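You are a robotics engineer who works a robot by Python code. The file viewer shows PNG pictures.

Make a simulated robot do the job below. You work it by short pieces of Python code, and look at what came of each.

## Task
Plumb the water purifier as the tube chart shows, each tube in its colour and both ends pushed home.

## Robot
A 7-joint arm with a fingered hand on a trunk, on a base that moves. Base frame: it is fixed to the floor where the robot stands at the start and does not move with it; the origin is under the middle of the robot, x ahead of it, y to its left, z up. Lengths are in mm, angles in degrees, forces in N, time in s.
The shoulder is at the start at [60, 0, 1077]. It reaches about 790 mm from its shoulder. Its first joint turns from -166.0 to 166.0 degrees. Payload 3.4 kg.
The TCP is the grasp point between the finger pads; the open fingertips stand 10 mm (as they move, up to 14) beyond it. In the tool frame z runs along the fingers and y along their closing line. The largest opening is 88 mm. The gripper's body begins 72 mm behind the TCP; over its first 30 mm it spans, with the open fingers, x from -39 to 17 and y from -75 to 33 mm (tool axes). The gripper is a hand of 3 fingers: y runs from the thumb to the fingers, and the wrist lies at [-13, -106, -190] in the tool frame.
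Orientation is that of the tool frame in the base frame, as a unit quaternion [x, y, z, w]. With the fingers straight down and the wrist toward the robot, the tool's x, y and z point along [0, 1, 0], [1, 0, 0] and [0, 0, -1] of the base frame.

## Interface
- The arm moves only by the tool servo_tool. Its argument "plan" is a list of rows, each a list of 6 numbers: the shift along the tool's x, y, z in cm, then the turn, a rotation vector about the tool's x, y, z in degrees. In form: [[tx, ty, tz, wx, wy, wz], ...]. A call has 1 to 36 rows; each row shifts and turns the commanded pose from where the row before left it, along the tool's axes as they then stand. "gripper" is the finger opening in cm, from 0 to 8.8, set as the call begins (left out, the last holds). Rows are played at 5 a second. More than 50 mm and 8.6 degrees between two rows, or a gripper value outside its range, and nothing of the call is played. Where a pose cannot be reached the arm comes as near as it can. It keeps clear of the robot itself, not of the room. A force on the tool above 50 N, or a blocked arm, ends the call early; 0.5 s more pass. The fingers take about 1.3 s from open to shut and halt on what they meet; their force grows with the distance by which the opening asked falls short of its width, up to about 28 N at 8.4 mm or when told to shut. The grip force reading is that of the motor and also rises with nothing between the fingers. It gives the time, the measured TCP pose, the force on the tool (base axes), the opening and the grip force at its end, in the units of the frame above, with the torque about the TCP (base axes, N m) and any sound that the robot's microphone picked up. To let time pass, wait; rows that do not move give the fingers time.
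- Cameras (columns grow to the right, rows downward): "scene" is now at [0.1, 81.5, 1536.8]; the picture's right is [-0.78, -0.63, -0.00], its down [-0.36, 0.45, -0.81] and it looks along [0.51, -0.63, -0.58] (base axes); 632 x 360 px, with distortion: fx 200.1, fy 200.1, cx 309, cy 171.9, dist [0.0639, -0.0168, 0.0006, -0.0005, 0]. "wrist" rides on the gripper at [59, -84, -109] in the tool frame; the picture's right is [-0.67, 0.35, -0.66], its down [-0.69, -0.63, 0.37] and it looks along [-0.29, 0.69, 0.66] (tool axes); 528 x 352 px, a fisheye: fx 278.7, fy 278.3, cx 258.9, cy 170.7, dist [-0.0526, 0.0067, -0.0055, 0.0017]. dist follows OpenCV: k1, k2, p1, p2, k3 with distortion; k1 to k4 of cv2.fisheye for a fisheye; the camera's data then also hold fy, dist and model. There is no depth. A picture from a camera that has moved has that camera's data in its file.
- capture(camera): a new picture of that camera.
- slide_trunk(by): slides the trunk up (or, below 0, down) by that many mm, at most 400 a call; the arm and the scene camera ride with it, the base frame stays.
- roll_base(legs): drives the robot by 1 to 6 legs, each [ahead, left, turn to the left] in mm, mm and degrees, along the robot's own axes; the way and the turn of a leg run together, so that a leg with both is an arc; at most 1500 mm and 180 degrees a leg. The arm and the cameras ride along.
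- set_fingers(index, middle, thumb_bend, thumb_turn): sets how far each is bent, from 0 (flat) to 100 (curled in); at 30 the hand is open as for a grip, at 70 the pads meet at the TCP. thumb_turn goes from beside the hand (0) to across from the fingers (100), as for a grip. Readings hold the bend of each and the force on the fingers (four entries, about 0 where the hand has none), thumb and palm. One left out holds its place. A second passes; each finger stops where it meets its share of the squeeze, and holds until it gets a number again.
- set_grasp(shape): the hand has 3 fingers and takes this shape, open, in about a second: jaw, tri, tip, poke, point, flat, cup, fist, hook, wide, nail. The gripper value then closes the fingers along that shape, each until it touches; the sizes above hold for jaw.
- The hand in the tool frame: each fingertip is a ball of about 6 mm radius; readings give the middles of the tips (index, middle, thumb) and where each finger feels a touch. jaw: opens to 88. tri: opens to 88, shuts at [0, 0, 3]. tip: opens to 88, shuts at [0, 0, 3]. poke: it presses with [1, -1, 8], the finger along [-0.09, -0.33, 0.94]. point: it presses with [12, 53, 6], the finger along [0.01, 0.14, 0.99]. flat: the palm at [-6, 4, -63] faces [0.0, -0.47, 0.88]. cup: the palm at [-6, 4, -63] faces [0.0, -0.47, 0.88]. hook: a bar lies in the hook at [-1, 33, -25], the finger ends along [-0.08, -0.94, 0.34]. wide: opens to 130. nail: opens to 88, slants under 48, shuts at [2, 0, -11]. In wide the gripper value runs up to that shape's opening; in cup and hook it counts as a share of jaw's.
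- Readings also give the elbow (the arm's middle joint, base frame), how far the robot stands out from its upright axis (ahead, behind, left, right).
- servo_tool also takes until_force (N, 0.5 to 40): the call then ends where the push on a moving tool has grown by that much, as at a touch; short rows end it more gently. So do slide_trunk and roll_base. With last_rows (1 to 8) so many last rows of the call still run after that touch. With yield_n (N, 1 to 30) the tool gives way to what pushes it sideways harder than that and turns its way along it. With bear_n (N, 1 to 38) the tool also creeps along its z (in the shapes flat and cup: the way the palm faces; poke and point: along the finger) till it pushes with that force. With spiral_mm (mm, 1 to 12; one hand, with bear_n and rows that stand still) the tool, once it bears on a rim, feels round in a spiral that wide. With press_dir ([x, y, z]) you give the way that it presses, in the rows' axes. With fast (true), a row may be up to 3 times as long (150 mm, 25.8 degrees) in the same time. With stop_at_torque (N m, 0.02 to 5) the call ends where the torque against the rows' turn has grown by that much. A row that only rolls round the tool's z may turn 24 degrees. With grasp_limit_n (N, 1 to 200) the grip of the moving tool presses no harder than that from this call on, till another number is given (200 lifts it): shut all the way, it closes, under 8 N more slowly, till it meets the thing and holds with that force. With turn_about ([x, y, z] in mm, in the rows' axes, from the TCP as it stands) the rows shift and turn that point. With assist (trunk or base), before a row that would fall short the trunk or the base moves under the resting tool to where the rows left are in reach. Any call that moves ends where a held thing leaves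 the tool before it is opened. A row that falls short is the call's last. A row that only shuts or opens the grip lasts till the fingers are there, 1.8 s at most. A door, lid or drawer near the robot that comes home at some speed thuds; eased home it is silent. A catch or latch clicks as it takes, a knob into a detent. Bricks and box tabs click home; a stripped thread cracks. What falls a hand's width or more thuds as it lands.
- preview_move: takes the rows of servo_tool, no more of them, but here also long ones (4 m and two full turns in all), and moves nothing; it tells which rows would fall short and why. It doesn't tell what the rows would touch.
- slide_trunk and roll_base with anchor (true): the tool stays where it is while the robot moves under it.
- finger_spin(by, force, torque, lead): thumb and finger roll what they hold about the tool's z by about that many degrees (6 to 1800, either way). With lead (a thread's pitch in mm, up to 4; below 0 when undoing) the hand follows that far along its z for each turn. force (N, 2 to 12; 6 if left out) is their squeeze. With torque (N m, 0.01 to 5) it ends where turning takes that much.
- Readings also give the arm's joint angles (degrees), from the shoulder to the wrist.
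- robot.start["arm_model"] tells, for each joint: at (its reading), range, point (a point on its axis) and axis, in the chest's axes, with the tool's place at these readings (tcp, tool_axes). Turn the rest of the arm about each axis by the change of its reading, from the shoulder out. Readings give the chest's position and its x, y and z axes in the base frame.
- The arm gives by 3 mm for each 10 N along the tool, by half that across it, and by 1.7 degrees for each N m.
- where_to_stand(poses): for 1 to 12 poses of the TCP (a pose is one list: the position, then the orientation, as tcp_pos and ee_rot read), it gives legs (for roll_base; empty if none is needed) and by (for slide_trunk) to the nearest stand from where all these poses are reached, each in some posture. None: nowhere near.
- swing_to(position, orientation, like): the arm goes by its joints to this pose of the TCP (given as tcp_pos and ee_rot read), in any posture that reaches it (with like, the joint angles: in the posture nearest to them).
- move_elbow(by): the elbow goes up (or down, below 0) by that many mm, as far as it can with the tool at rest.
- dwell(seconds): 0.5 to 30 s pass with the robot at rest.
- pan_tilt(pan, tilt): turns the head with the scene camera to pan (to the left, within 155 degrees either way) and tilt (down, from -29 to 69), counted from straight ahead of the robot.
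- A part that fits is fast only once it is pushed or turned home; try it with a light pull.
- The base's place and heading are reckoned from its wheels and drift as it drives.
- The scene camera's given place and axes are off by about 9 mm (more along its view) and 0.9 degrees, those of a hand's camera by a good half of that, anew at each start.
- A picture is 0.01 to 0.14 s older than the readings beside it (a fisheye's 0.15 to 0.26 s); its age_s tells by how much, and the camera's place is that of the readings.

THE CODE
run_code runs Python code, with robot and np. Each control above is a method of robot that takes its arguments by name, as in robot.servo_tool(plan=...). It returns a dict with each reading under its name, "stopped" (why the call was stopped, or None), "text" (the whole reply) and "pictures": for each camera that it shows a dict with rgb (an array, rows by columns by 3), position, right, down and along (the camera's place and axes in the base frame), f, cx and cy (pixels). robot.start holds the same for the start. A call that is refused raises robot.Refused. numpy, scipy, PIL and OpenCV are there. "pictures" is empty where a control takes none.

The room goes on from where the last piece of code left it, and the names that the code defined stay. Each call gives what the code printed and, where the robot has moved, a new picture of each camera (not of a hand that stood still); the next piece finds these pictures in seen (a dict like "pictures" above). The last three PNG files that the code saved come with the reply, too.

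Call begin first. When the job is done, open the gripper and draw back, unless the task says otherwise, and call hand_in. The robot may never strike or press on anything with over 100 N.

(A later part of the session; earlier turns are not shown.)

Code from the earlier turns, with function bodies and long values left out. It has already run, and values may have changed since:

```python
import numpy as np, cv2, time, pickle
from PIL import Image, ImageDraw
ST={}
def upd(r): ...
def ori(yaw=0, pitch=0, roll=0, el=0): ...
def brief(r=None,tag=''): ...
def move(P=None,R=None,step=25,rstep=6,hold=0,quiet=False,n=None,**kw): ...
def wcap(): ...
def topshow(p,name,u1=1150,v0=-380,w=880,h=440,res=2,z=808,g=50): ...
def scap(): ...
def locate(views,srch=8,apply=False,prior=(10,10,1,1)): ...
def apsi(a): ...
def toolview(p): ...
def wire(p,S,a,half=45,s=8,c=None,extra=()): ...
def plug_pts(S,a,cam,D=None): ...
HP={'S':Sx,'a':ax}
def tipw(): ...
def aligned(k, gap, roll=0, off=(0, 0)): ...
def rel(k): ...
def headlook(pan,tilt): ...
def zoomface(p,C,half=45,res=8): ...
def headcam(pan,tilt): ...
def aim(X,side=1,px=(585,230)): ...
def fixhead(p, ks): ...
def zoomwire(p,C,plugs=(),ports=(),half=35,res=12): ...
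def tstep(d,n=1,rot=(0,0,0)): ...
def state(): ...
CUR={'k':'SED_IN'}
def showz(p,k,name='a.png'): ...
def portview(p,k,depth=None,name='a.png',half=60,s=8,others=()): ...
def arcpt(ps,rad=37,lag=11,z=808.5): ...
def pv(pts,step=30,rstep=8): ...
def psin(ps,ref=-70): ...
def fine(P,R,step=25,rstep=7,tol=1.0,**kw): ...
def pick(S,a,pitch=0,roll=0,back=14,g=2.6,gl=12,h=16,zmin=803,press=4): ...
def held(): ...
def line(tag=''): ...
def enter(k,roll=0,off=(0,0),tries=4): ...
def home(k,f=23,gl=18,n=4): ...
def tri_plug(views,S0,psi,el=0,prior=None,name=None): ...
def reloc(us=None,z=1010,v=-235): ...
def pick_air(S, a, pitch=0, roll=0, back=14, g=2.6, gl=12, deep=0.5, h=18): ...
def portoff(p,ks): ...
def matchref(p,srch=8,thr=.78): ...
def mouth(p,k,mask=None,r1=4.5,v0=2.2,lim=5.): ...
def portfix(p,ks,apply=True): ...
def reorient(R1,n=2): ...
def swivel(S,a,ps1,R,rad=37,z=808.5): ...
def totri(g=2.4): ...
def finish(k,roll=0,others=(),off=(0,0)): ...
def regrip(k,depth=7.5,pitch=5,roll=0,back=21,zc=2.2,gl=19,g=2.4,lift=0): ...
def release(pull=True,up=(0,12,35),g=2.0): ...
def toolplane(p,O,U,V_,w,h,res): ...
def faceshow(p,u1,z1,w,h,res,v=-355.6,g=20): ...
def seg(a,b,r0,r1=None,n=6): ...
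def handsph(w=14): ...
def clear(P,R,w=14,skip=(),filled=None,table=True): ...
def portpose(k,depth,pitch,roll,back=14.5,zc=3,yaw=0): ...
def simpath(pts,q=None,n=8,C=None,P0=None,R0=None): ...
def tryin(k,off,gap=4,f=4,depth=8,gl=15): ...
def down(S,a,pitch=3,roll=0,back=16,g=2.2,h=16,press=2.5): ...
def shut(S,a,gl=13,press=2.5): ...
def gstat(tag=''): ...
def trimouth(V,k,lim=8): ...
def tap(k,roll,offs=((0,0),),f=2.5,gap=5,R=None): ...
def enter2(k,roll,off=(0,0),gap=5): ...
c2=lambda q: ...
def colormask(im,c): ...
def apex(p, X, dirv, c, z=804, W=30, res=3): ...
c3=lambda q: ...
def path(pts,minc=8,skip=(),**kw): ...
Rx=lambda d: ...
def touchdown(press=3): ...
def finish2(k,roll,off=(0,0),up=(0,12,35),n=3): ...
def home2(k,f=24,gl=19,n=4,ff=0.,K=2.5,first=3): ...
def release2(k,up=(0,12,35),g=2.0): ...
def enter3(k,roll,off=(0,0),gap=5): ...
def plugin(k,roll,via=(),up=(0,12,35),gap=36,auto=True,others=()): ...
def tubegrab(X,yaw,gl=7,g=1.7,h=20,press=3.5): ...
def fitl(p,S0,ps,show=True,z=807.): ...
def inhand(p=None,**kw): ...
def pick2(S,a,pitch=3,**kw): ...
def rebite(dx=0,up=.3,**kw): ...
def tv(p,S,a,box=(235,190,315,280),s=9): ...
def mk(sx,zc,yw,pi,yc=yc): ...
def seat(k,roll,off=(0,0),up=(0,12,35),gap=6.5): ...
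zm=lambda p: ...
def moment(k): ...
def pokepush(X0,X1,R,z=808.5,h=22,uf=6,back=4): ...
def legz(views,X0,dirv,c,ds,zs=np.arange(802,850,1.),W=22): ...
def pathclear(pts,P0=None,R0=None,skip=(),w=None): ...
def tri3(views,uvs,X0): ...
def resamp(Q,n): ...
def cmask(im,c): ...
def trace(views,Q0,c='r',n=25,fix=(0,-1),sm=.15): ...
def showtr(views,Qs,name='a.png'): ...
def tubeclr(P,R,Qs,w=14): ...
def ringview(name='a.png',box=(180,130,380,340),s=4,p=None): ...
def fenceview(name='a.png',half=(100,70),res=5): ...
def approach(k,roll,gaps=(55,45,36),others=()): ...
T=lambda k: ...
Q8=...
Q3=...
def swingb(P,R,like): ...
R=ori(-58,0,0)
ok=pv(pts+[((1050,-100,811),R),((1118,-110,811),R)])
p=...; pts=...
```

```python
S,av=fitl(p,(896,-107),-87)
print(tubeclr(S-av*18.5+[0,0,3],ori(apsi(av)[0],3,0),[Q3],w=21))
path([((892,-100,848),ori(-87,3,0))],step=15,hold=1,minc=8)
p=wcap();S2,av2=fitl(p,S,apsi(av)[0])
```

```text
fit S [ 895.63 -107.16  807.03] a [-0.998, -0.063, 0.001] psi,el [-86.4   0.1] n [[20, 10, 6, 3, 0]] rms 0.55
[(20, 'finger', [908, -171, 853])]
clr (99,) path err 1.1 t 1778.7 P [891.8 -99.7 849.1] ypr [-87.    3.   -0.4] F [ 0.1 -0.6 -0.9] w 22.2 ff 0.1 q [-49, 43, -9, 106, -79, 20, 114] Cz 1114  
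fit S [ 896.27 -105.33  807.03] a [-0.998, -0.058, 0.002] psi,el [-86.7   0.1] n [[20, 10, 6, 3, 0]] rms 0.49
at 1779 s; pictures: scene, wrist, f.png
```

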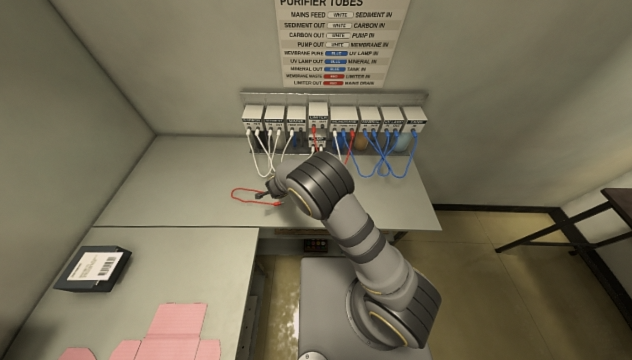

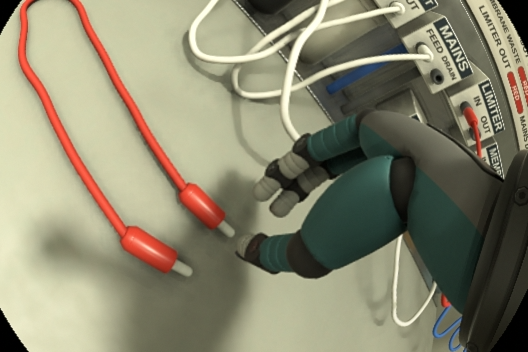

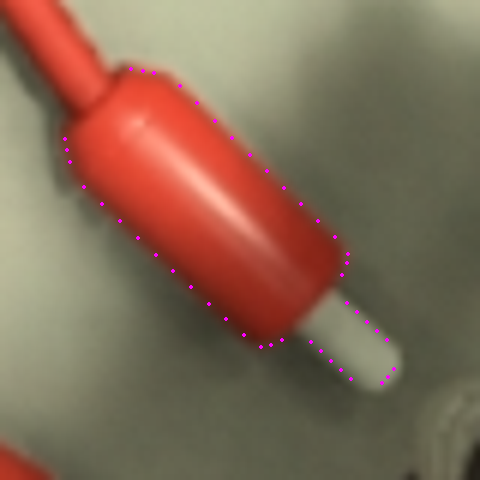

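```python
ok=pick2((S+S2)/2,av2,pitch=3,back=18.5);print(ok)
if ok:
    r=upd(robot.roll_base(legs=[[115,0,0]],anchor=True));brief(r,'roll');print(ST['C']);gstat();wcap();inhand()
    k='DRAIN';CUR['k']=k
    pts=[((880,-110,900),ori(-60,3,0)),((840,-150,980),ori(-25,3,-10)),((830,-200,975),ori(-5,3,-13)),aligned(k,55,-13),aligned(k,-16,-13)]
    pv(pts);simpath(pts);print(clear(*aligned(k,-16,-13),skip=[k])[0])
```

```text
touch z 809.8 [-0.4 -0.6  3.2] [3.0, 0.0, 0.0, 0.0, 0.4, 0.0] [[11.4, 15.8, 9.9], None, [2.9, -18.6, 10.0]]
plug in tool [-17.9  -2.    3.7]
shut t 1784.5 P [ 914.2 -107.3  810.2] ypr [-86.8   3.1  -0.2] F [-0.3 -1.   2.7] w 9.6 ff 12.7 q [-50, 52, -9, 97, -78, 20, 115] Cz 1114  
 w 9.6 tips [[7.2, 9.4, 4.3], [-6.3, 10.0, 3.5], [0.2, -11.8, 1.7]] dz [np.float64(0.9), np.float64(-1.1), np.float64(0.4)] ff [9.2, 6.0] 12.8
pred [-15.9  -1.9   4. ]
inhand S [-17.7  -0.9   4. ] zc 2.9 yaw 0.4 pitch 3.6 grid [  3.25   6.   -18.  ] sc 4.49 w 9.8 touch z [2.1, 3.2, 2.7]
   blend yaw 0.2 pitch 3.3 S [-17.7  -0.9   3.9]
 w 9.8 tips [[6.8, 9.8, 2.6], [-6.3, 10.0, 3.5], [0.2, -11.8, 1.7]] dz [np.float64(-0.5), np.float64(-0.3), np.float64(1.0)] ff [7.0, 5.9] 13.0
True
roll t 1788.6 P [ 914.7 -107.5  828.6] ypr [-86.5   3.2  -0.1] F [-0.2  0.5  0.1] w 9.8 ff 12.8 q [-65, 40, -10, 119, -86, 26, 136] Cz 1115  
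[ 618.72  242.16 1115.18]
 w 9.8 tips [[6.8, 9.8, 2.6], [-6.3, 10.0, 3.5], [0.2, -11.8, 1.7]] dz [np.float64(0.3), np.float64(-0.7), np.float64(-0.1)] ff [6.9, 6.0] 12.9
inhand S [-17.6  -1.    4.1] zc 2.9 yaw 0.0 pitch 3.8 grid [  3.25   4.   -18.  ] sc 4.60 w 9.8 touch z [2.9, 2.8, 1.6]
   blend yaw 0.0 pitch 3.8 S [-17.6  -1.    4.1]
every row is in reach
[ 880. -110.  900.] q [ -55   19  -11  134 -131   12  145] maxstep 6 err 0.1 elbow [ 713.  111. 1351.] wrist [ 825.  -20. 1090.]
[ 840. -150.  980.] q [  56   32   80  133 -161   -6  109] maxstep 32 err 0.2 elbow [ 522.   70. 1332.] wrist [ 714.  -95. 1149.]
[ 830. -200.  975.] q [  44   44   64  112 -161  -30   86] maxstep 4 err 0.1 elbow [ 512.   19. 1292.] wrist [ 684. -190. 1137.]
[ 830. -254.  963.] q [  31   50   52   94 -161  -40   81] maxstep 2 err 0.2 elbow [ 538.  -18. 1266.] wrist [ 685. -254. 1125.]
[ 830. -325.  963.] q [  18   59   41   69 -161  -52   83] maxstep 4 err 0.0 elbow [ 575.  -52. 1228.] wrist [ 685. -325. 1125.]
(0.3, 'LIM_IN', 'thumb')
at 1789 s; pictures: scene, wrist, h.png
```

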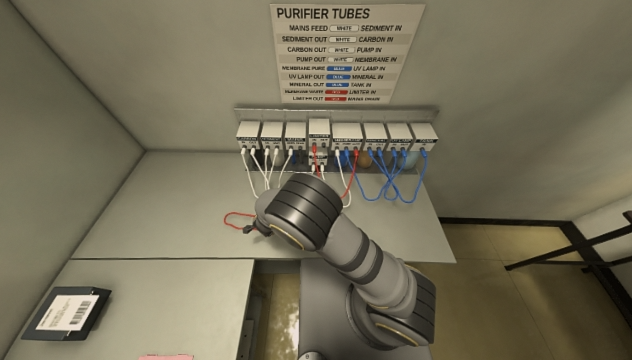

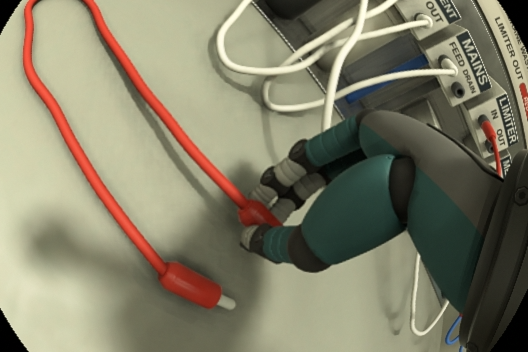

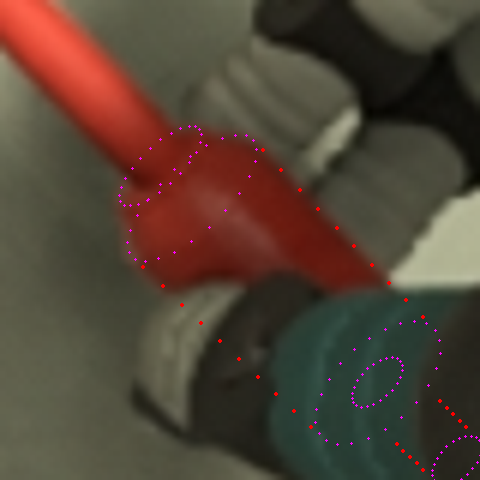

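```python
for k in ('DRAIN','LIM_OUT'):
  for roll in (-20,-13,-9,-6,-3,0,4,8,14,20):
    c=clear(*aligned(k,-16,roll),skip=[k],w=10);c2=clear(*aligned(k,-11,roll),skip=[k],w=20)
    print(k,roll,c[:3],'|',c2[:2],tubeclr(*aligned(k,-11,roll),[Q8]))
```

```text
DRAIN -20 [(-1.3, 'LIM_IN', 'thumb'), (2.4, 'head714', 'wrist'), (13.2, 'FEED', 'finger')] | [(-6.0, 'LIM_IN', 'thumb'), (5.1, 'head714', 'wrist')] [(5, 'thumb', [773, -307, 980])]
DRAIN -13 [(2.3, 'LIM_IN', 'thumb'), (9.0, 'head714', 'wrist'), (10.6, 'FEED', 'finger')] | [(-2.7, 'LIM_IN', 'thumb'), (7.5, 'FEED', 'finger')] [(8, 'thumb', [773, -307, 980])]
DRAIN -9 [(4.7, 'LIM_IN', 'thumb'), (9.0, 'FEED', 'finger'), (12.9, 'head714', 'wrist')] | [(-0.2, 'LIM_IN', 'thumb'), (5.9, 'FEED', 'finger')] [(10, 'thumb', [773, -307, 980])]
DRAIN -6 [(6.8, 'LIM_IN', 'thumb'), (7.8, 'FEED', 'finger'), (13.7, 'head809', 'finger')] | [(2.0, 'LIM_IN', 'thumb'), (4.4, 'FEED', 'finger')] [(12, 'thumb', [773, -307, 980])]
DRAIN -3 [(6.6, 'FEED', 'finger'), (8.9, 'LIM_IN', 'thumb'), (13.5, 'head809', 'finger')] | [(3.0, 'FEED', 'finger'), (4.2, 'LIM_IN', 'thumb')] [(14, 'thumb', [773, -307, 980])]
DRAIN 0 [(5.5, 'FEED', 'finger'), (11.0, 'LIM_IN', 'thumb'), (13.3, 'head809', 'finger')] | [(1.6, 'FEED', 'finger'), (6.6, 'LIM_IN', 'thumb')] [(16, 'thumb', [773, -307, 980])]
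DRAIN 4 [(4.1, 'FEED', 'finger'), (13.2, 'head809', 'finger'), (14.0, 'LIM_IN', 'thumb')] | [(-0.2, 'FEED', 'finger'), (9.8, 'LIM_IN', 'thumb')] [(19, 'thumb', [773, -307, 980])]
DRAIN 8 [(2.7, 'FEED', 'finger'), (13.2, 'head809', 'finger'), (17.0, 'LIM_IN', 'thumb')] | [(-1.8, 'FEED', 'finger'), (13.0, 'LIM_IN', 'thumb')] [(22, 'thumb', [773, -307, 980])]
DRAIN 14 [(-0.9, 'FEED', 'finger'), (12.3, 'head809', 'finger'), (21.6, 'LIM_IN', 'thumb')] | [(-3.9, 'FEED', 'finger'), (17.2, 'head809', 'finger')] [(26, 'thumb', [773, -307, 980])]
DRAIN 20 [(-4.3, 'FEED', 'finger'), (11.5, 'head809', 'palm'), (26.1, 'head714', 'thumb')] | [(-7.5, 'FEED', 'finger'), (16.4, 'head809', 'palm')] [(31, 'thumb', [773, -307, 980])]
LIM_OUT -20 [(13.1, 'LIM_IN', 'finger'), (14.8, 'head714', 'finger'), (20.4, 'head583', 'thumb')] | [(9.6, 'LIM_IN', 'finger'), (19.7, 'head714', 'finger')] [(17, 'finger', [773, -307, 980])]
LIM_OUT -13 [(10.5, 'LIM_IN', 'finger'), (14.3, 'head714', 'finger'), (20.4, 'head583', 'thumb')] | [(7.4, 'LIM_IN', 'finger'), (19.2, 'head714', 'finger')] [(14, 'finger', [773, -307, 980])]
LIM_OUT -9 [(8.9, 'LIM_IN', 'finger'), (14.0, 'head714', 'finger'), (20.4, 'head583', 'thumb')] | [(5.8, 'LIM_IN', 'finger'), (18.9, 'head714', 'finger')] [(13, 'finger', [773, -307, 980])]
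LIM_OUT -6 [(7.7, 'LIM_IN', 'finger'), (13.7, 'head714', 'finger'), (20.5, 'head583', 'thumb')] | [(4.3, 'LIM_IN', 'finger'), (18.7, 'head714', 'finger')] [(11, 'finger', [773, -307, 980])]
LIM_OUT -3 [(6.5, 'LIM_IN', 'finger'), (13.5, 'head714', 'finger'), (20.6, 'head583', 'thumb')] | [(2.9, 'LIM_IN', 'finger'), (18.5, 'head714', 'finger')] [(10, 'finger', [773, -307, 980])]
LIM_OUT 0 [(5.4, 'LIM_IN', 'finger'), (13.3, 'head714', 'finger'), (21.0, 'head583', 'thumb')] | [(1.5, 'LIM_IN', 'finger'), (18.3, 'head714', 'finger')] [(9, 'finger', [773, -307, 980])]
LIM_OUT 4 [(4.0, 'LIM_IN', 'finger'), (13.2, 'head714', 'finger'), (21.7, 'head583', 'thumb')] | [(-0.3, 'LIM_IN', 'finger'), (18.2, 'head714', 'finger')] [(8, 'finger', [773, -307, 980])]
LIM_OUT 8 [(2.6, 'LIM_IN', 'finger'), (13.2, 'head714', 'finger'), (22.7, 'head583', 'thumb')] | [(-1.9, 'LIM_IN', 'finger'), (18.2, 'head714', 'finger')] [(6, 'finger', [773, -307, 980])]
LIM_OUT 14 [(-0.9, 'LIM_IN', 'finger'), (12.3, 'head714', 'finger'), (24.5, 'head583', 'thumb')] | [(-4.0, 'LIM_IN', 'finger'), (17.2, 'head714', 'finger')] [(3, 'finger', [773, -307, 980])]
LIM_OUT 20 [(-4.4, 'LIM_IN', 'finger'), (11.5, 'head714', 'palm'), (26.8, 'head583', 'thumb')] | [(-7.5, 'LIM_IN', 'finger'), (16.4, 'head714', 'palm')] [(0, 'finger', [773, -307, 980])]
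at 1789 s; pictures: none, as the robot has not moved
```

```python
k='DRAIN';CUR['k']=k
pts=[((870,-100,880),ori(-62,3,0)),((835,-130,940),ori(-30,3,-4))]
rest=[((830,-200,970),ori(-5,3,-4)),aligned(k,55,-4),aligned(k,-16,-4)]
if pv(pts+rest):
    path(pts,step=15,rstep=5,hold=1);gstat();p=wcap();inhand()
    s=scap();Image.fromarray(s['rgb']).crop((200,90,460,270)).resize((1040,720),Image.BICUBIC).save('a.png');pv(rest)
```

```text
every row is in reach
clr (np.float64(87.6), 'table', 'body') path err 1.8 t 1791.7 P [ 833.3 -129.6  940.6] ypr [-30.3   3.2  -4.1] F [ 1.2 -1.1 -0.2] w 9.9 ff 13.0 q [44, 27, 70, 137, -165, 1, 121] Cz 1115  
 w 9.9 tips [[6.8, 9.8, 2.6], [-6.3, 10.0, 3.5], [0.2, -11.8, 1.7]] dz [np.float64(1.2), np.float64(0.1), np.float64(-0.2)] ff [6.7, 6.1] 12.8
inhand S [-17.6  -0.9   2.7] zc 3.0 yaw 0.2 pitch -1.0 grid [  3.25   0.   -18.  ] sc 5.91 w 9.9 touch z [3.8, 3.6, 1.5]
   blend yaw 1.4 pitch 0.6 S [-17.6  -0.6   3.2]
every row is in reach
at 1792 s; pictures: scene, wrist, h.png, a.png
```

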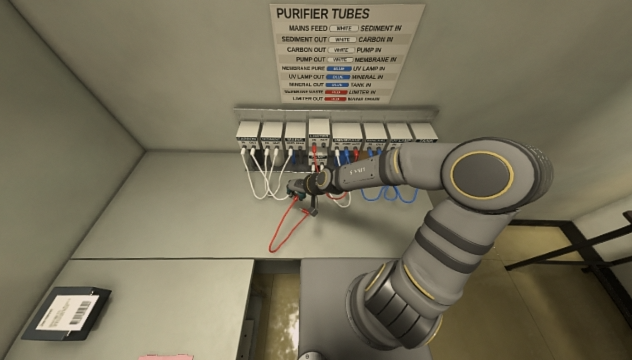

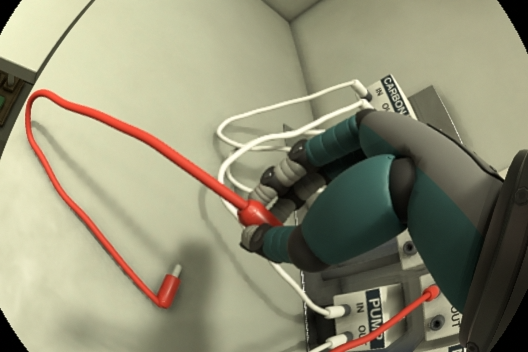

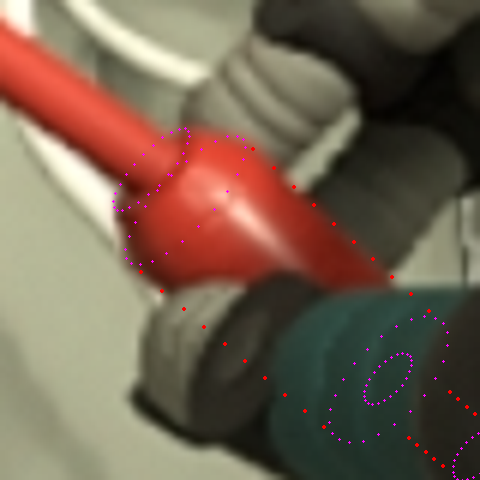

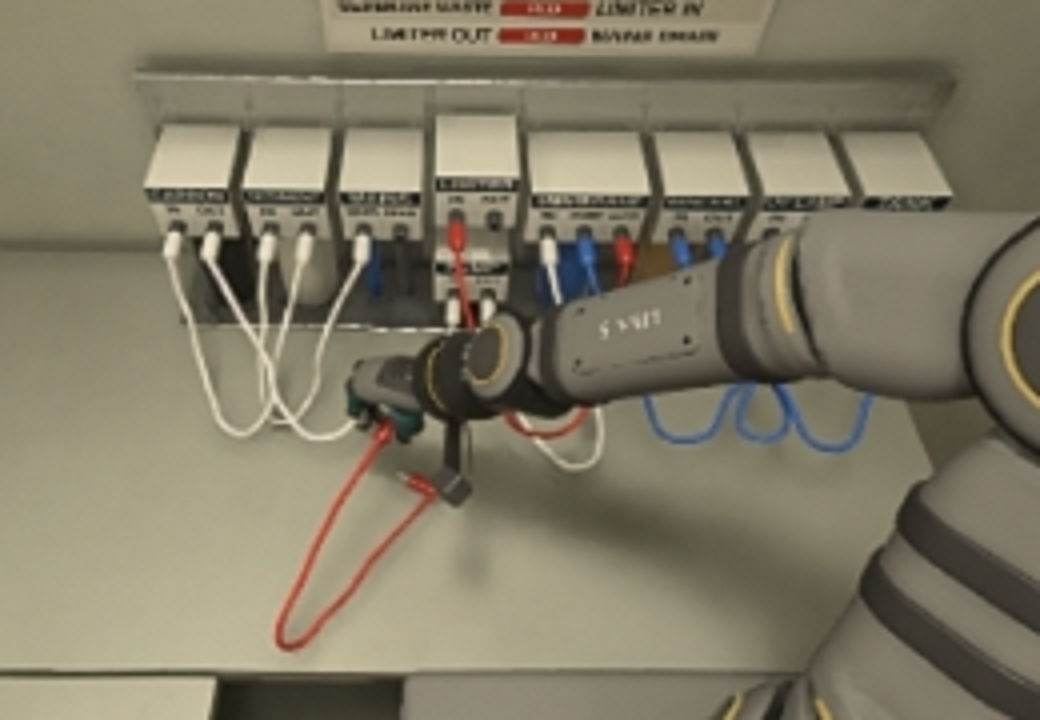

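```python
path([((830,-200,970),ori(-5,1,-4))],step=20,hold=1,minc=8)
p=wcap();locate([p],10,apply=True,prior=(10,10,.2,.3));print(ST['C'])
Z=approach('DRAIN',-4,others=('FEED',))
Image.fromarray(tv(toolview(ST['wrist']),HP['S'],HP['a'])).save('a.png')
```

```text
clr (94.1, 'FEED', 'finger') path err 1.8 t 1793.4 P [ 829.7 -200.7  968.4] ypr [-4.9  0.9 -4. ] F [-0.9  0.3 -0.2] w 9.7 ff 12.6 q [33, 38, 55, 108, -165, -35, 96] Cz 1115  
locate [14] z [-2.66  0.87  0.08  0.09] sd [2.58 1.65 0.19 0.26] at tcp [-1.92  1.22  0.08] med 0.22
[ 615.8   242.77 1115.06]
clr (41.1, 'FEED', 'finger') path err 0.8 t 1795.6 P [ 831.3 -254.5  963.9] ypr [-1.5  0.4 -3.9] F [0.4 0.6 0. ] w 9.7 ff 13.2 q [20, 45, 42, 89, -164, -45, 92] Cz 1115  
inhand S [-16.8  -1.3   2. ] zc 2.6 yaw 0.1 pitch -2.2 grid [  2.5  -2.  -17. ] sc 6.06 w 9.7 touch z [3.2, 2.7, 1.9]
   blend yaw 1.5 pitch -0.4 S [-16.8  -0.9   2.5]
portfix [('DRAIN', 0.78, [-1.0, 1.0])] -> [-0.2 -1.2  0.1]
clr (30.5, 'FEED', 'finger') path err 1.2 t 1796.2 P [ 832.4 -264.8  963.2] ypr [-1.6 -0.6 -3.8] F [-0.2  0.6  0.3] w 9.7 ff 12.8 q [17, 46, 39, 85, -163, -48, 92] Cz 1115  
inhand S [-16.9  -1.3   2.1] zc 2.7 yaw 0.1 pitch -2.0 grid [  2.5  -2.  -17. ] sc 6.14 w 9.7 touch z [2.5, 3.2, 1.5]
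   blend yaw 1.3 pitch -0.3 S [-16.9  -1.    2.6]
portfix [('DRAIN', 0.65, [-0.7, -1.0])] -> [-1.4  1.  -0.1]
clr (22.6, 'FEED', 'finger') path err 0.8 t 1797.2 P [ 830.6 -273.7  962.6] ypr [-1.  -0.6 -4.3] F [ 1.  -0.6 -0.1] w 9.7 ff 12.9 q [15, 48, 36, 81, -161, -50, 90] Cz 1115  
inhand S [-16.8  -1.2   2.3] zc 2.8 yaw 0.3 pitch -1.8 grid [  3.25   0.   -17.  ] sc 6.06 w 9.7 touch z [2.9, 3.0, 2.0]
   blend yaw 1.3 pitch -0.5 S [-16.8  -0.9   2.7]
portfix [('DRAIN', 0.65, [-0.2, -1.2])] -> [-1.1  1.2 -0.1]
[[-0.2 -1.2  0.1]
 [-1.4  1.  -0.1]
 [-1.1  1.2 -0.1]]
at 1797 s; pictures: scene, wrist, h.png, b.png, a.png
```

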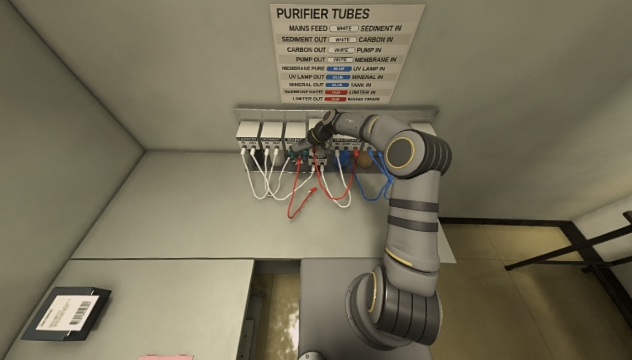

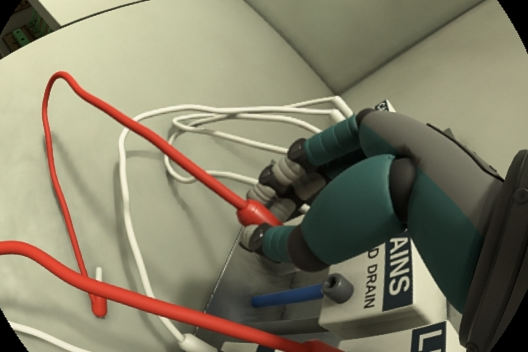

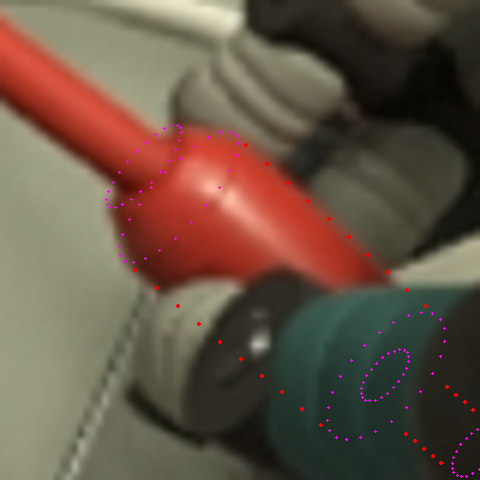

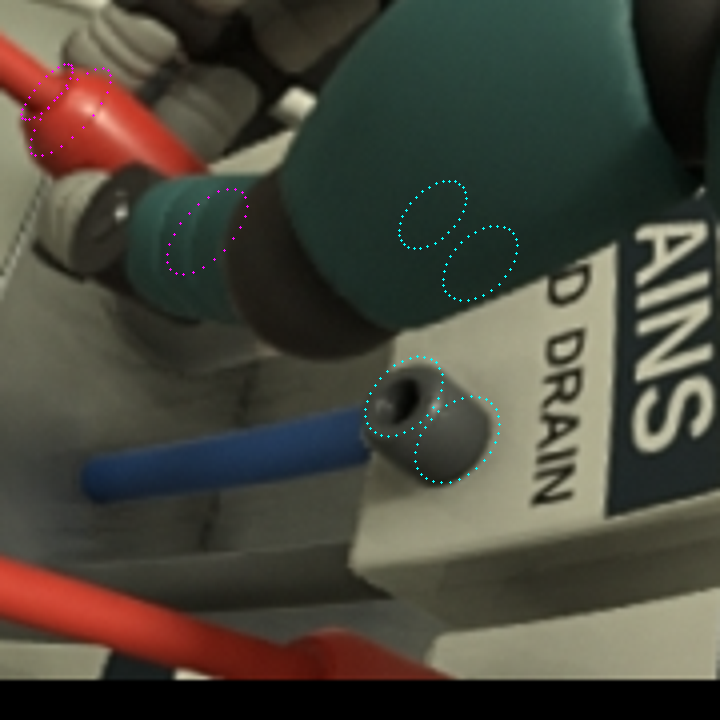

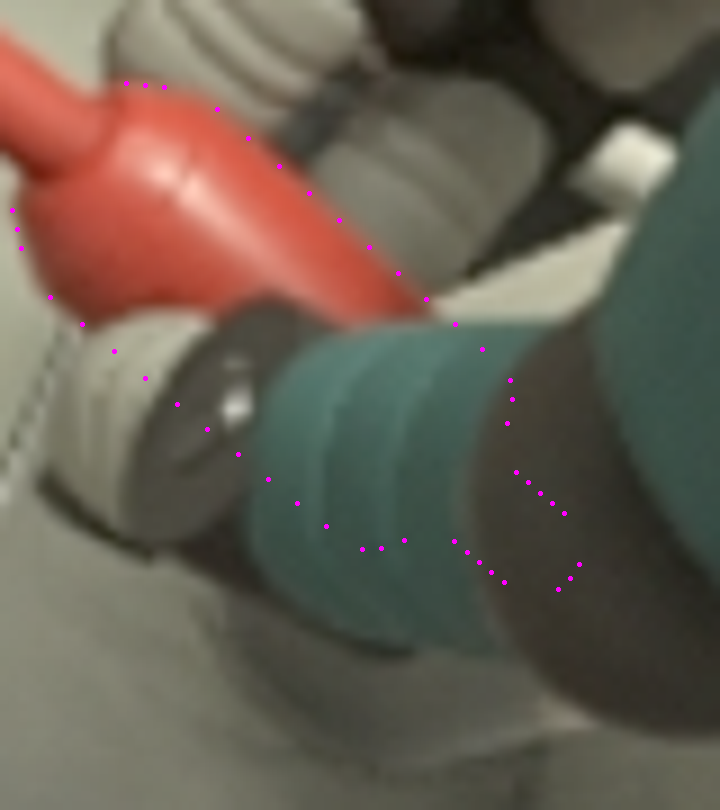

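```python
HP['S'],HP['a']=mk(-16.8,2.7,0.6,-1.6,yc=-1.3)
c=clear(*aligned('DRAIN',-16,-4,(-0.7,0)),skip=['DRAIN'],w=10);print(c[:4])
if c[0][0]>3 and pv([aligned('DRAIN',-16,-4)]):
    ok=enter3('DRAIN',-4,(-0.7,-0.1),gap=6.5);print('entered',ok);gstat()
    if ok:ok=home2('DRAIN',f=23,gl=18,n=4,ff=1.5);print('snap',ok);gstat()
    if ok:release2('DRAIN',(0,14,35),g=1.8)
    else:p=wcap();print(rel('DRAIN'));portview(p,'DRAIN',-rel('DRAIN')[1],half=80,s=5);Image.fromarray(tv(toolview(ST['wrist']),HP['S'],HP['a'])).save('h.png')
```

```text
[(7.4, 'FEED', 'finger'), (7.5, 'head809', 'finger'), (7.7, 'LIM_IN', 'thumb')]
every row is in reach
pre t 1800.3 tip [-2.   4.5 -0.1] F [ 0.2 -1.1  0.4] T [ 0.   -0.01 -0.02] w 9.9 x [7.1, -6.3, 0.7]  
in  t 1802.3 tip [-0.5 -2.6  0.3] F [-0.3  1.3 -0.4] T [-0.02 -0.03  0.03] w 10.0 x [7.1, -8.3, 0.0] stopped in row 7: the force on the tool  
adj [-0.  0. -0.] t 1803.3 tip [-0.1 -2.1 -0.9] F [-0.2  2.4  0.3] T [-0.03 -0.01 -0.01] w 10.0 x [7.1, -8.3, 0.0]  
adj [-0.  0.  0.] t 1804.3 tip [-0.9 -2.3  0.5] F [ 0.1  6.  -0.5] T [-0.01  0.03  0.01] w 10.0 x [7.1, -8.3, 0.3]  
adj [ 0.  0. -0.] t 1805.5 tip [-0.7 -6.5 -0.3] F [-1.   6.4 -0.4] T [ 0.02 -0.01 -0.02] w 10.0 x [7.1, -8.3, -0.5]  
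entered True
 w 10.0 tips [[7.1, 10.2, 3.6], [-8.3, 9.8, 2.9], [-0.5, -11.9, 1.7]] dz [np.float64(-0.2), np.float64(0.4), np.float64(0.2)] ff [7.2, 4.7] 12.5
push [-1.6  0.  -0.2] t 1806.9 tip [ -2.1 -12.9   0.5] F [ 0.1 10.3 -0.1] T [0.01 0.03 0.01] w 7.6 x [9.5, -5.9, 2.2]  snap
    M [-0.02  0.03 -0.  ]
snap True
 w 7.6 tips [[9.5, 8.8, 4.2], [-5.9, 10.0, 4.0], [2.2, -11.7, 1.8]] dz [np.float64(-1.3), np.float64(-1.0), np.float64(-0.7)] ff [9.0, 7.5] 16.2
ease t 1807.7 tip [ -1.7 -12.1  -1. ] F [1.2 4.4 1.3] T [0.01 0.   0.03] w 7.5 x [9.5, -5.9, 0.6]  
pull t 1809.0 tip [ -2.5 -10.7  -0.2] F [ 0.9 -3.   0.3] T [-0.04  0.02  0.03] w 7.5 x [7.4, -7.2, -0.9]  
open t 1810.8 tip [-3.  -8.6 -1.3] F [-0.1  0.1  0.9] T [ 0.03  0.01 -0.02] w 18.5 x [8.9, -7.8, 0.2]
at 1812 s; pictures: scene, wrist, a.png
```

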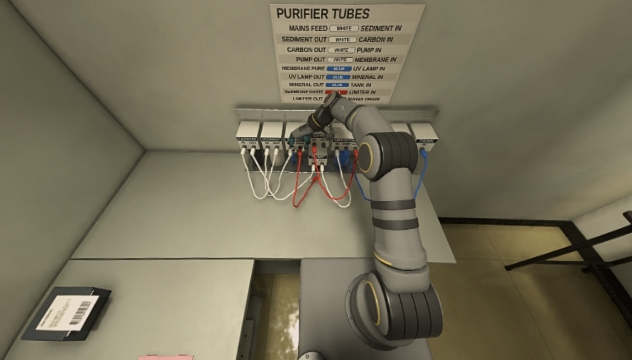

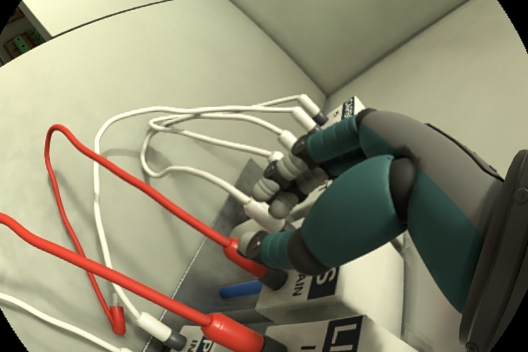

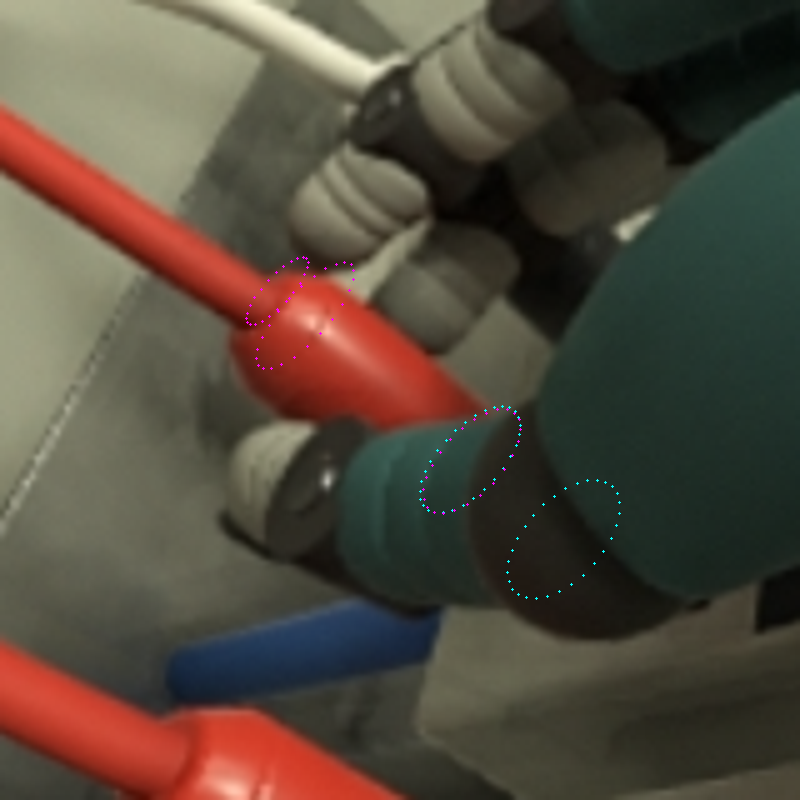

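```python
V=[wcap()]
for P,a_ in [((825,-270,1050),(-5,0,-4)),((790,-200,1050),(-20,0,-4))]:
    if not pv([(P,ori(*a_))]):break
    path([(P,ori(*a_))],step=25,hold=1,minc=8);V.append(wcap())
locate(V[1:],8,apply=False,prior=(10,10,.2,.5))
r=upd(robot.roll_base(legs=[[-115,0,0]]));brief(r,'roll');print(ST['C']);V.append(wcap())
showtr(V,[],'a.png')
```

```text
every row is in reach
clr (31.1, 'DRAIN', 'finger') path err 2.3 t 1813.1 P [ 824.2 -268.2 1048.8] ypr [-5.   0.2 -4.2] F [-1.1  0.   0.3] w 18.4 ff 0.0 q [-3, 31, 8, 82, -139, -60, 88] Cz 1115  
every row is in reach
clr (75.3, 'LIM_IN', 'thumb') path err 1.5 t 1814.4 P [ 789.1 -200.  1051.2] ypr [-19.9   0.1  -4.2] F [-0.4 -0.8  0.1] w 18.4 ff 0.1 q [-1, 10, 7, 112, -131, -48, 88] Cz 1115  
locate [7, 28] z [ 1.22  0.27  0.08 -0.07] sd [1.14 0.73 0.18 0.12] at tcp [0.63 0.03 0.08] med 0.34
roll t 1815.9 P [ 787.9  -82.8 1050.6] ypr [-19.8   0.1  -4.2] F [0.3 0.7 0.1] w 18.4 ff 0.0 q [-1, 10, 7, 112, -131, -48, 88] Cz 1115  
[ 613.33  359.41 1115.46]
at 1816 s; pictures: scene, wrist, a.png
```

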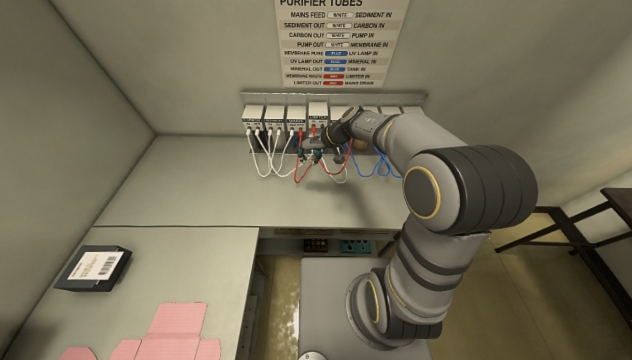

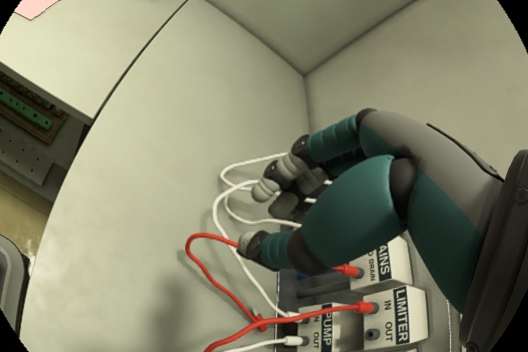

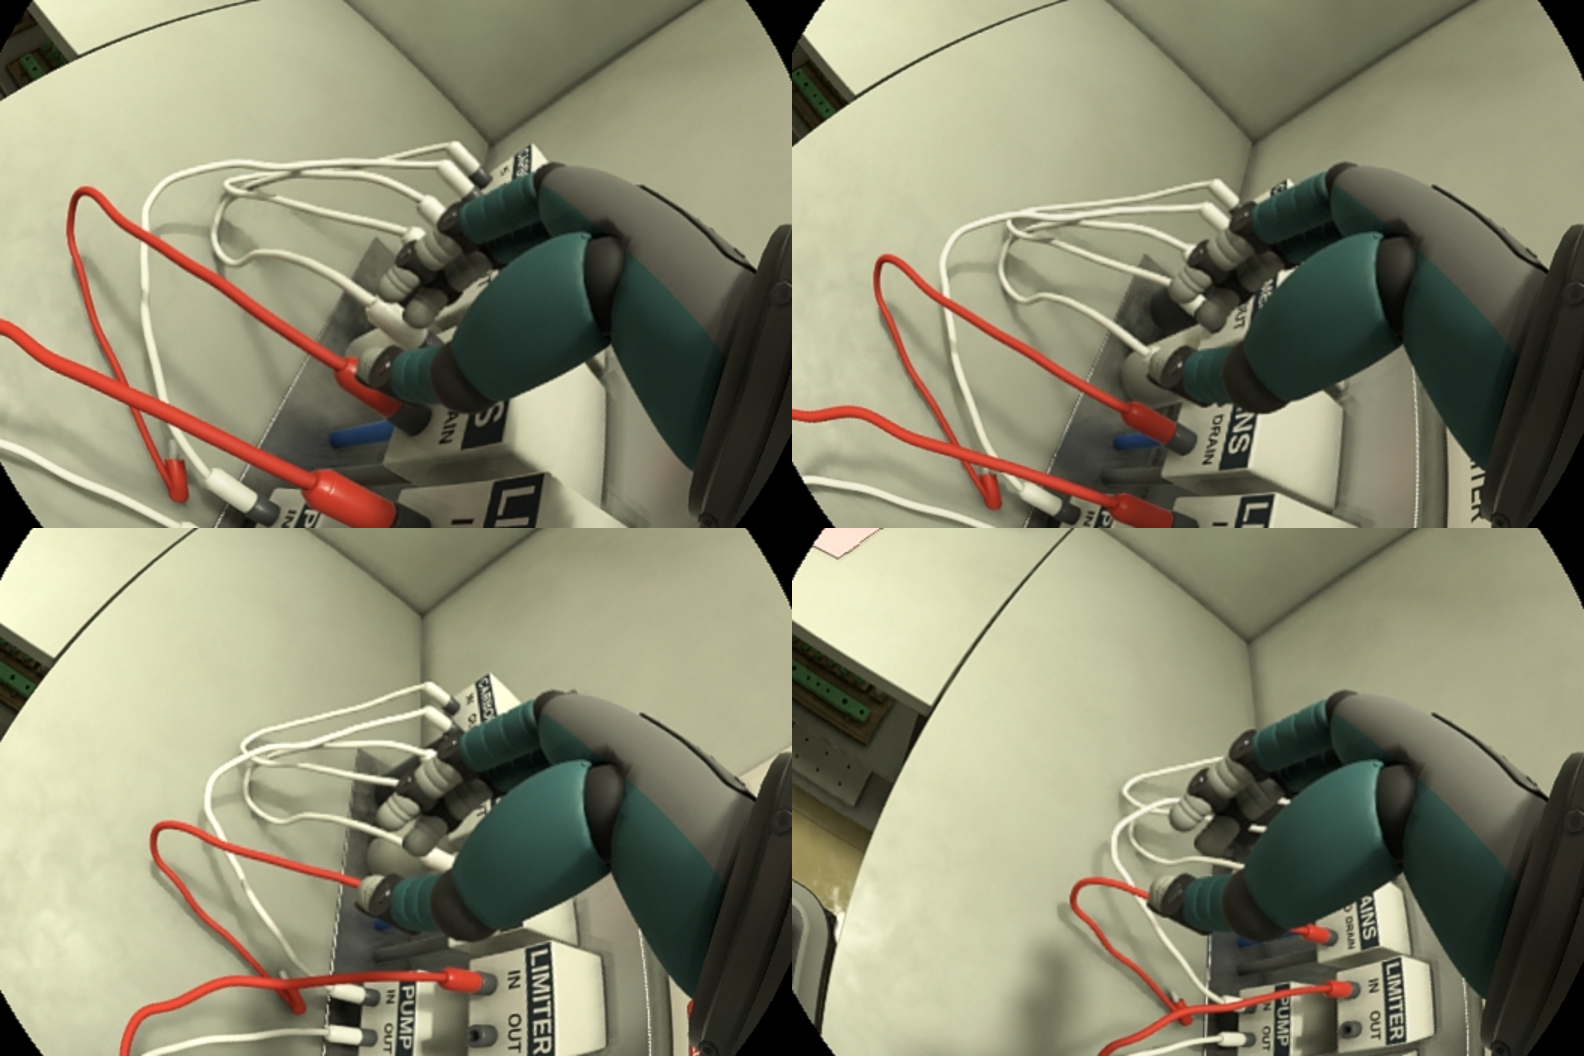

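```python
V2=[]
pts=[((770,-80,1000),ori(-50,0,0))]
if pv(pts):path(pts,step=25,hold=1,minc=8);V2.append(wcap())
pts=[((760,-70,930),ori(-65,0,0))]
if pv(pts):path(pts,step=25,hold=1,minc=8);V2.append(wcap())
locate(V2,10,apply=True,prior=(10,10,.2,1));print(ST['C'])
showtr(V2,[],'a.png')
```

```text
every row is in reach
clr (99,) path err 1.5 t 1817.5 P [ 769.2  -80.9 1000.9] ypr [-50.1  -0.1  -0. ] F [ 0.   1.  -0.7] w 18.4 ff 0.1 q [-7, 6, 6, 126, -133, -20, 114] Cz 1115  
every row is in reach
clr (99,) path err 0.6 t 1819.0 P [760.5 -69.8 929.7] ypr [-64.8   0.1   0. ] F [0.1 0.6 0.1] w 18.4 ff 0.1 q [-19, 14, -3, 133, -53, -6, 47] Cz 1115  
locate [68, 73] z [ 0.99 -1.8   0.    0.14] sd [0.97 0.46 0.18 0.09] at tcp [ 2.08 -1.41  0.  ] med 0.18
[ 614.26  357.4  1115.46]
at 1819 s; pictures: scene, wrist, a.png
```

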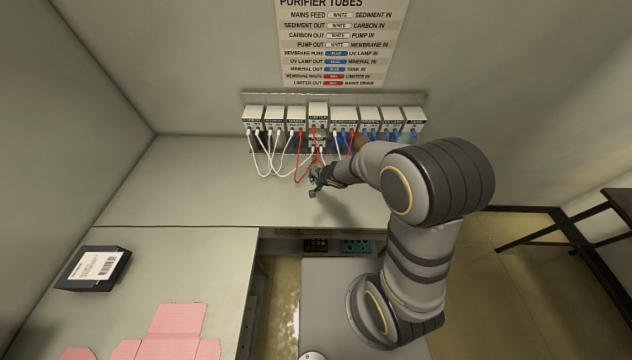

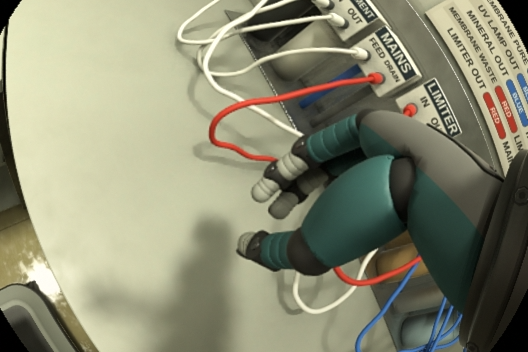

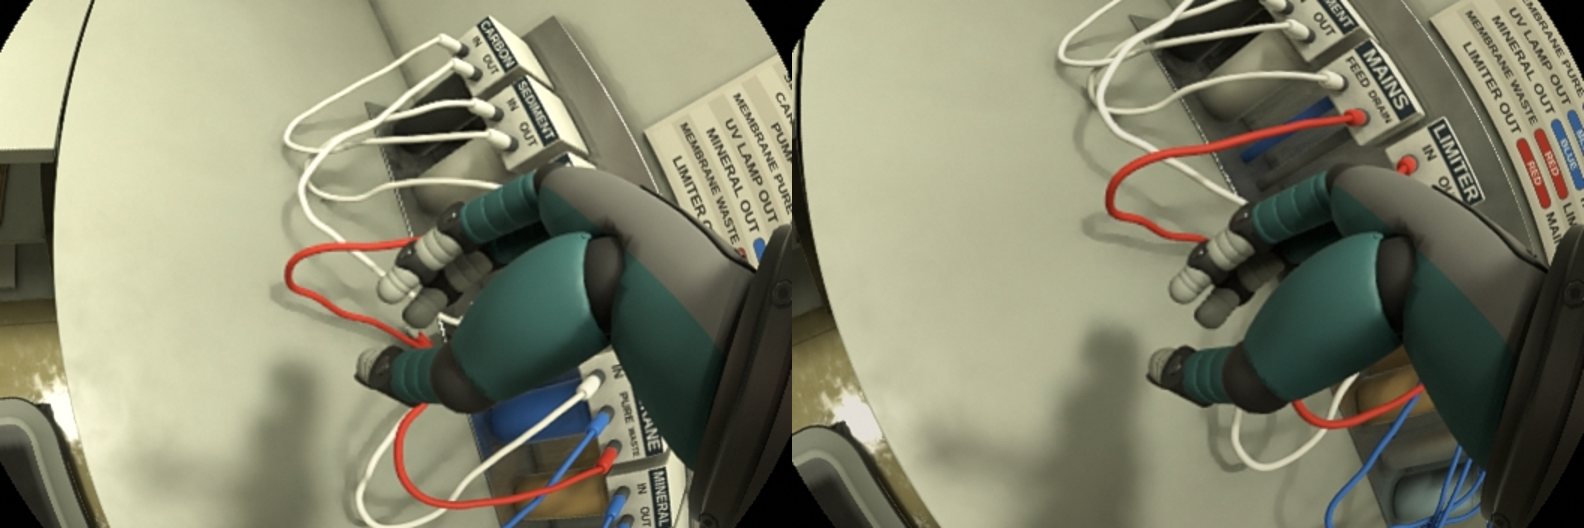

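```python
J9=tri3([V[0],V[1],V[2]],[np.array([179,497])/1.5,np.array([995-792,504])/1.5,np.array([301,1008-528])/1.5],np.array([760,-290,807.]))
tip9=tri3([V[0],V[1],V[2],V2[0],V2[1]],[np.array([84,188])/1.5,np.array([885-792,257])/1.5,np.array([160,828-528])/1.5,np.array([290,268])/1.5,np.array([1111-792,195])/1.5],np.array([840,-150,850.]))
Q9=trace(V[:3]+V2,np.array([T('DRAIN'),[835,-250,940],[842,-195,900],[845,-155,860],[835,-145,830],[810,-190,812],[785,-240,808],J9]),c='r',n=30)
print(Q9.round().astype(int).tolist(),np.linalg.norm(np.diff(Q9,axis=0),axis=1).sum())
showtr(V[:3]+V2,[Q9],'a.png')
```

```text
[ 755.5 -313.7  806. ] [ 0.1 -0.4 -0.   0.5 -0.1 -0.1]
[ 847.1 -138.8  857.4] [-6.7  6.9 -3.8  4.7 -3.3 -0.7 -0.2 -6.1 -0.4 -9.2]
[[830, -307, 959], [831, -294, 950], [834, -281, 941], [837, -267, 933], [839, -254, 925], [841, -240, 918], [840, -225, 913], [838, -211, 914], [834, -197, 915], [834, -183, 914], [837, -171, 906], [841, -162, 896], [845, -154, 885], [847, -145, 873], [846, -140, 860], [841, -142, 846], [835, -149, 835], [831, -161, 830], [825, -174, 828], [818, -186, 825], [812, -199, 821], [806, -211, 821], [801, -225, 821], [796, -237, 817], [792, -249, 810], [785, -262, 806], [778, -275, 804], [771, -287, 804], [764, -301, 805], [756, -313, 806]] 428.2212037199123
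at 1819 s; pictures: a.png
```

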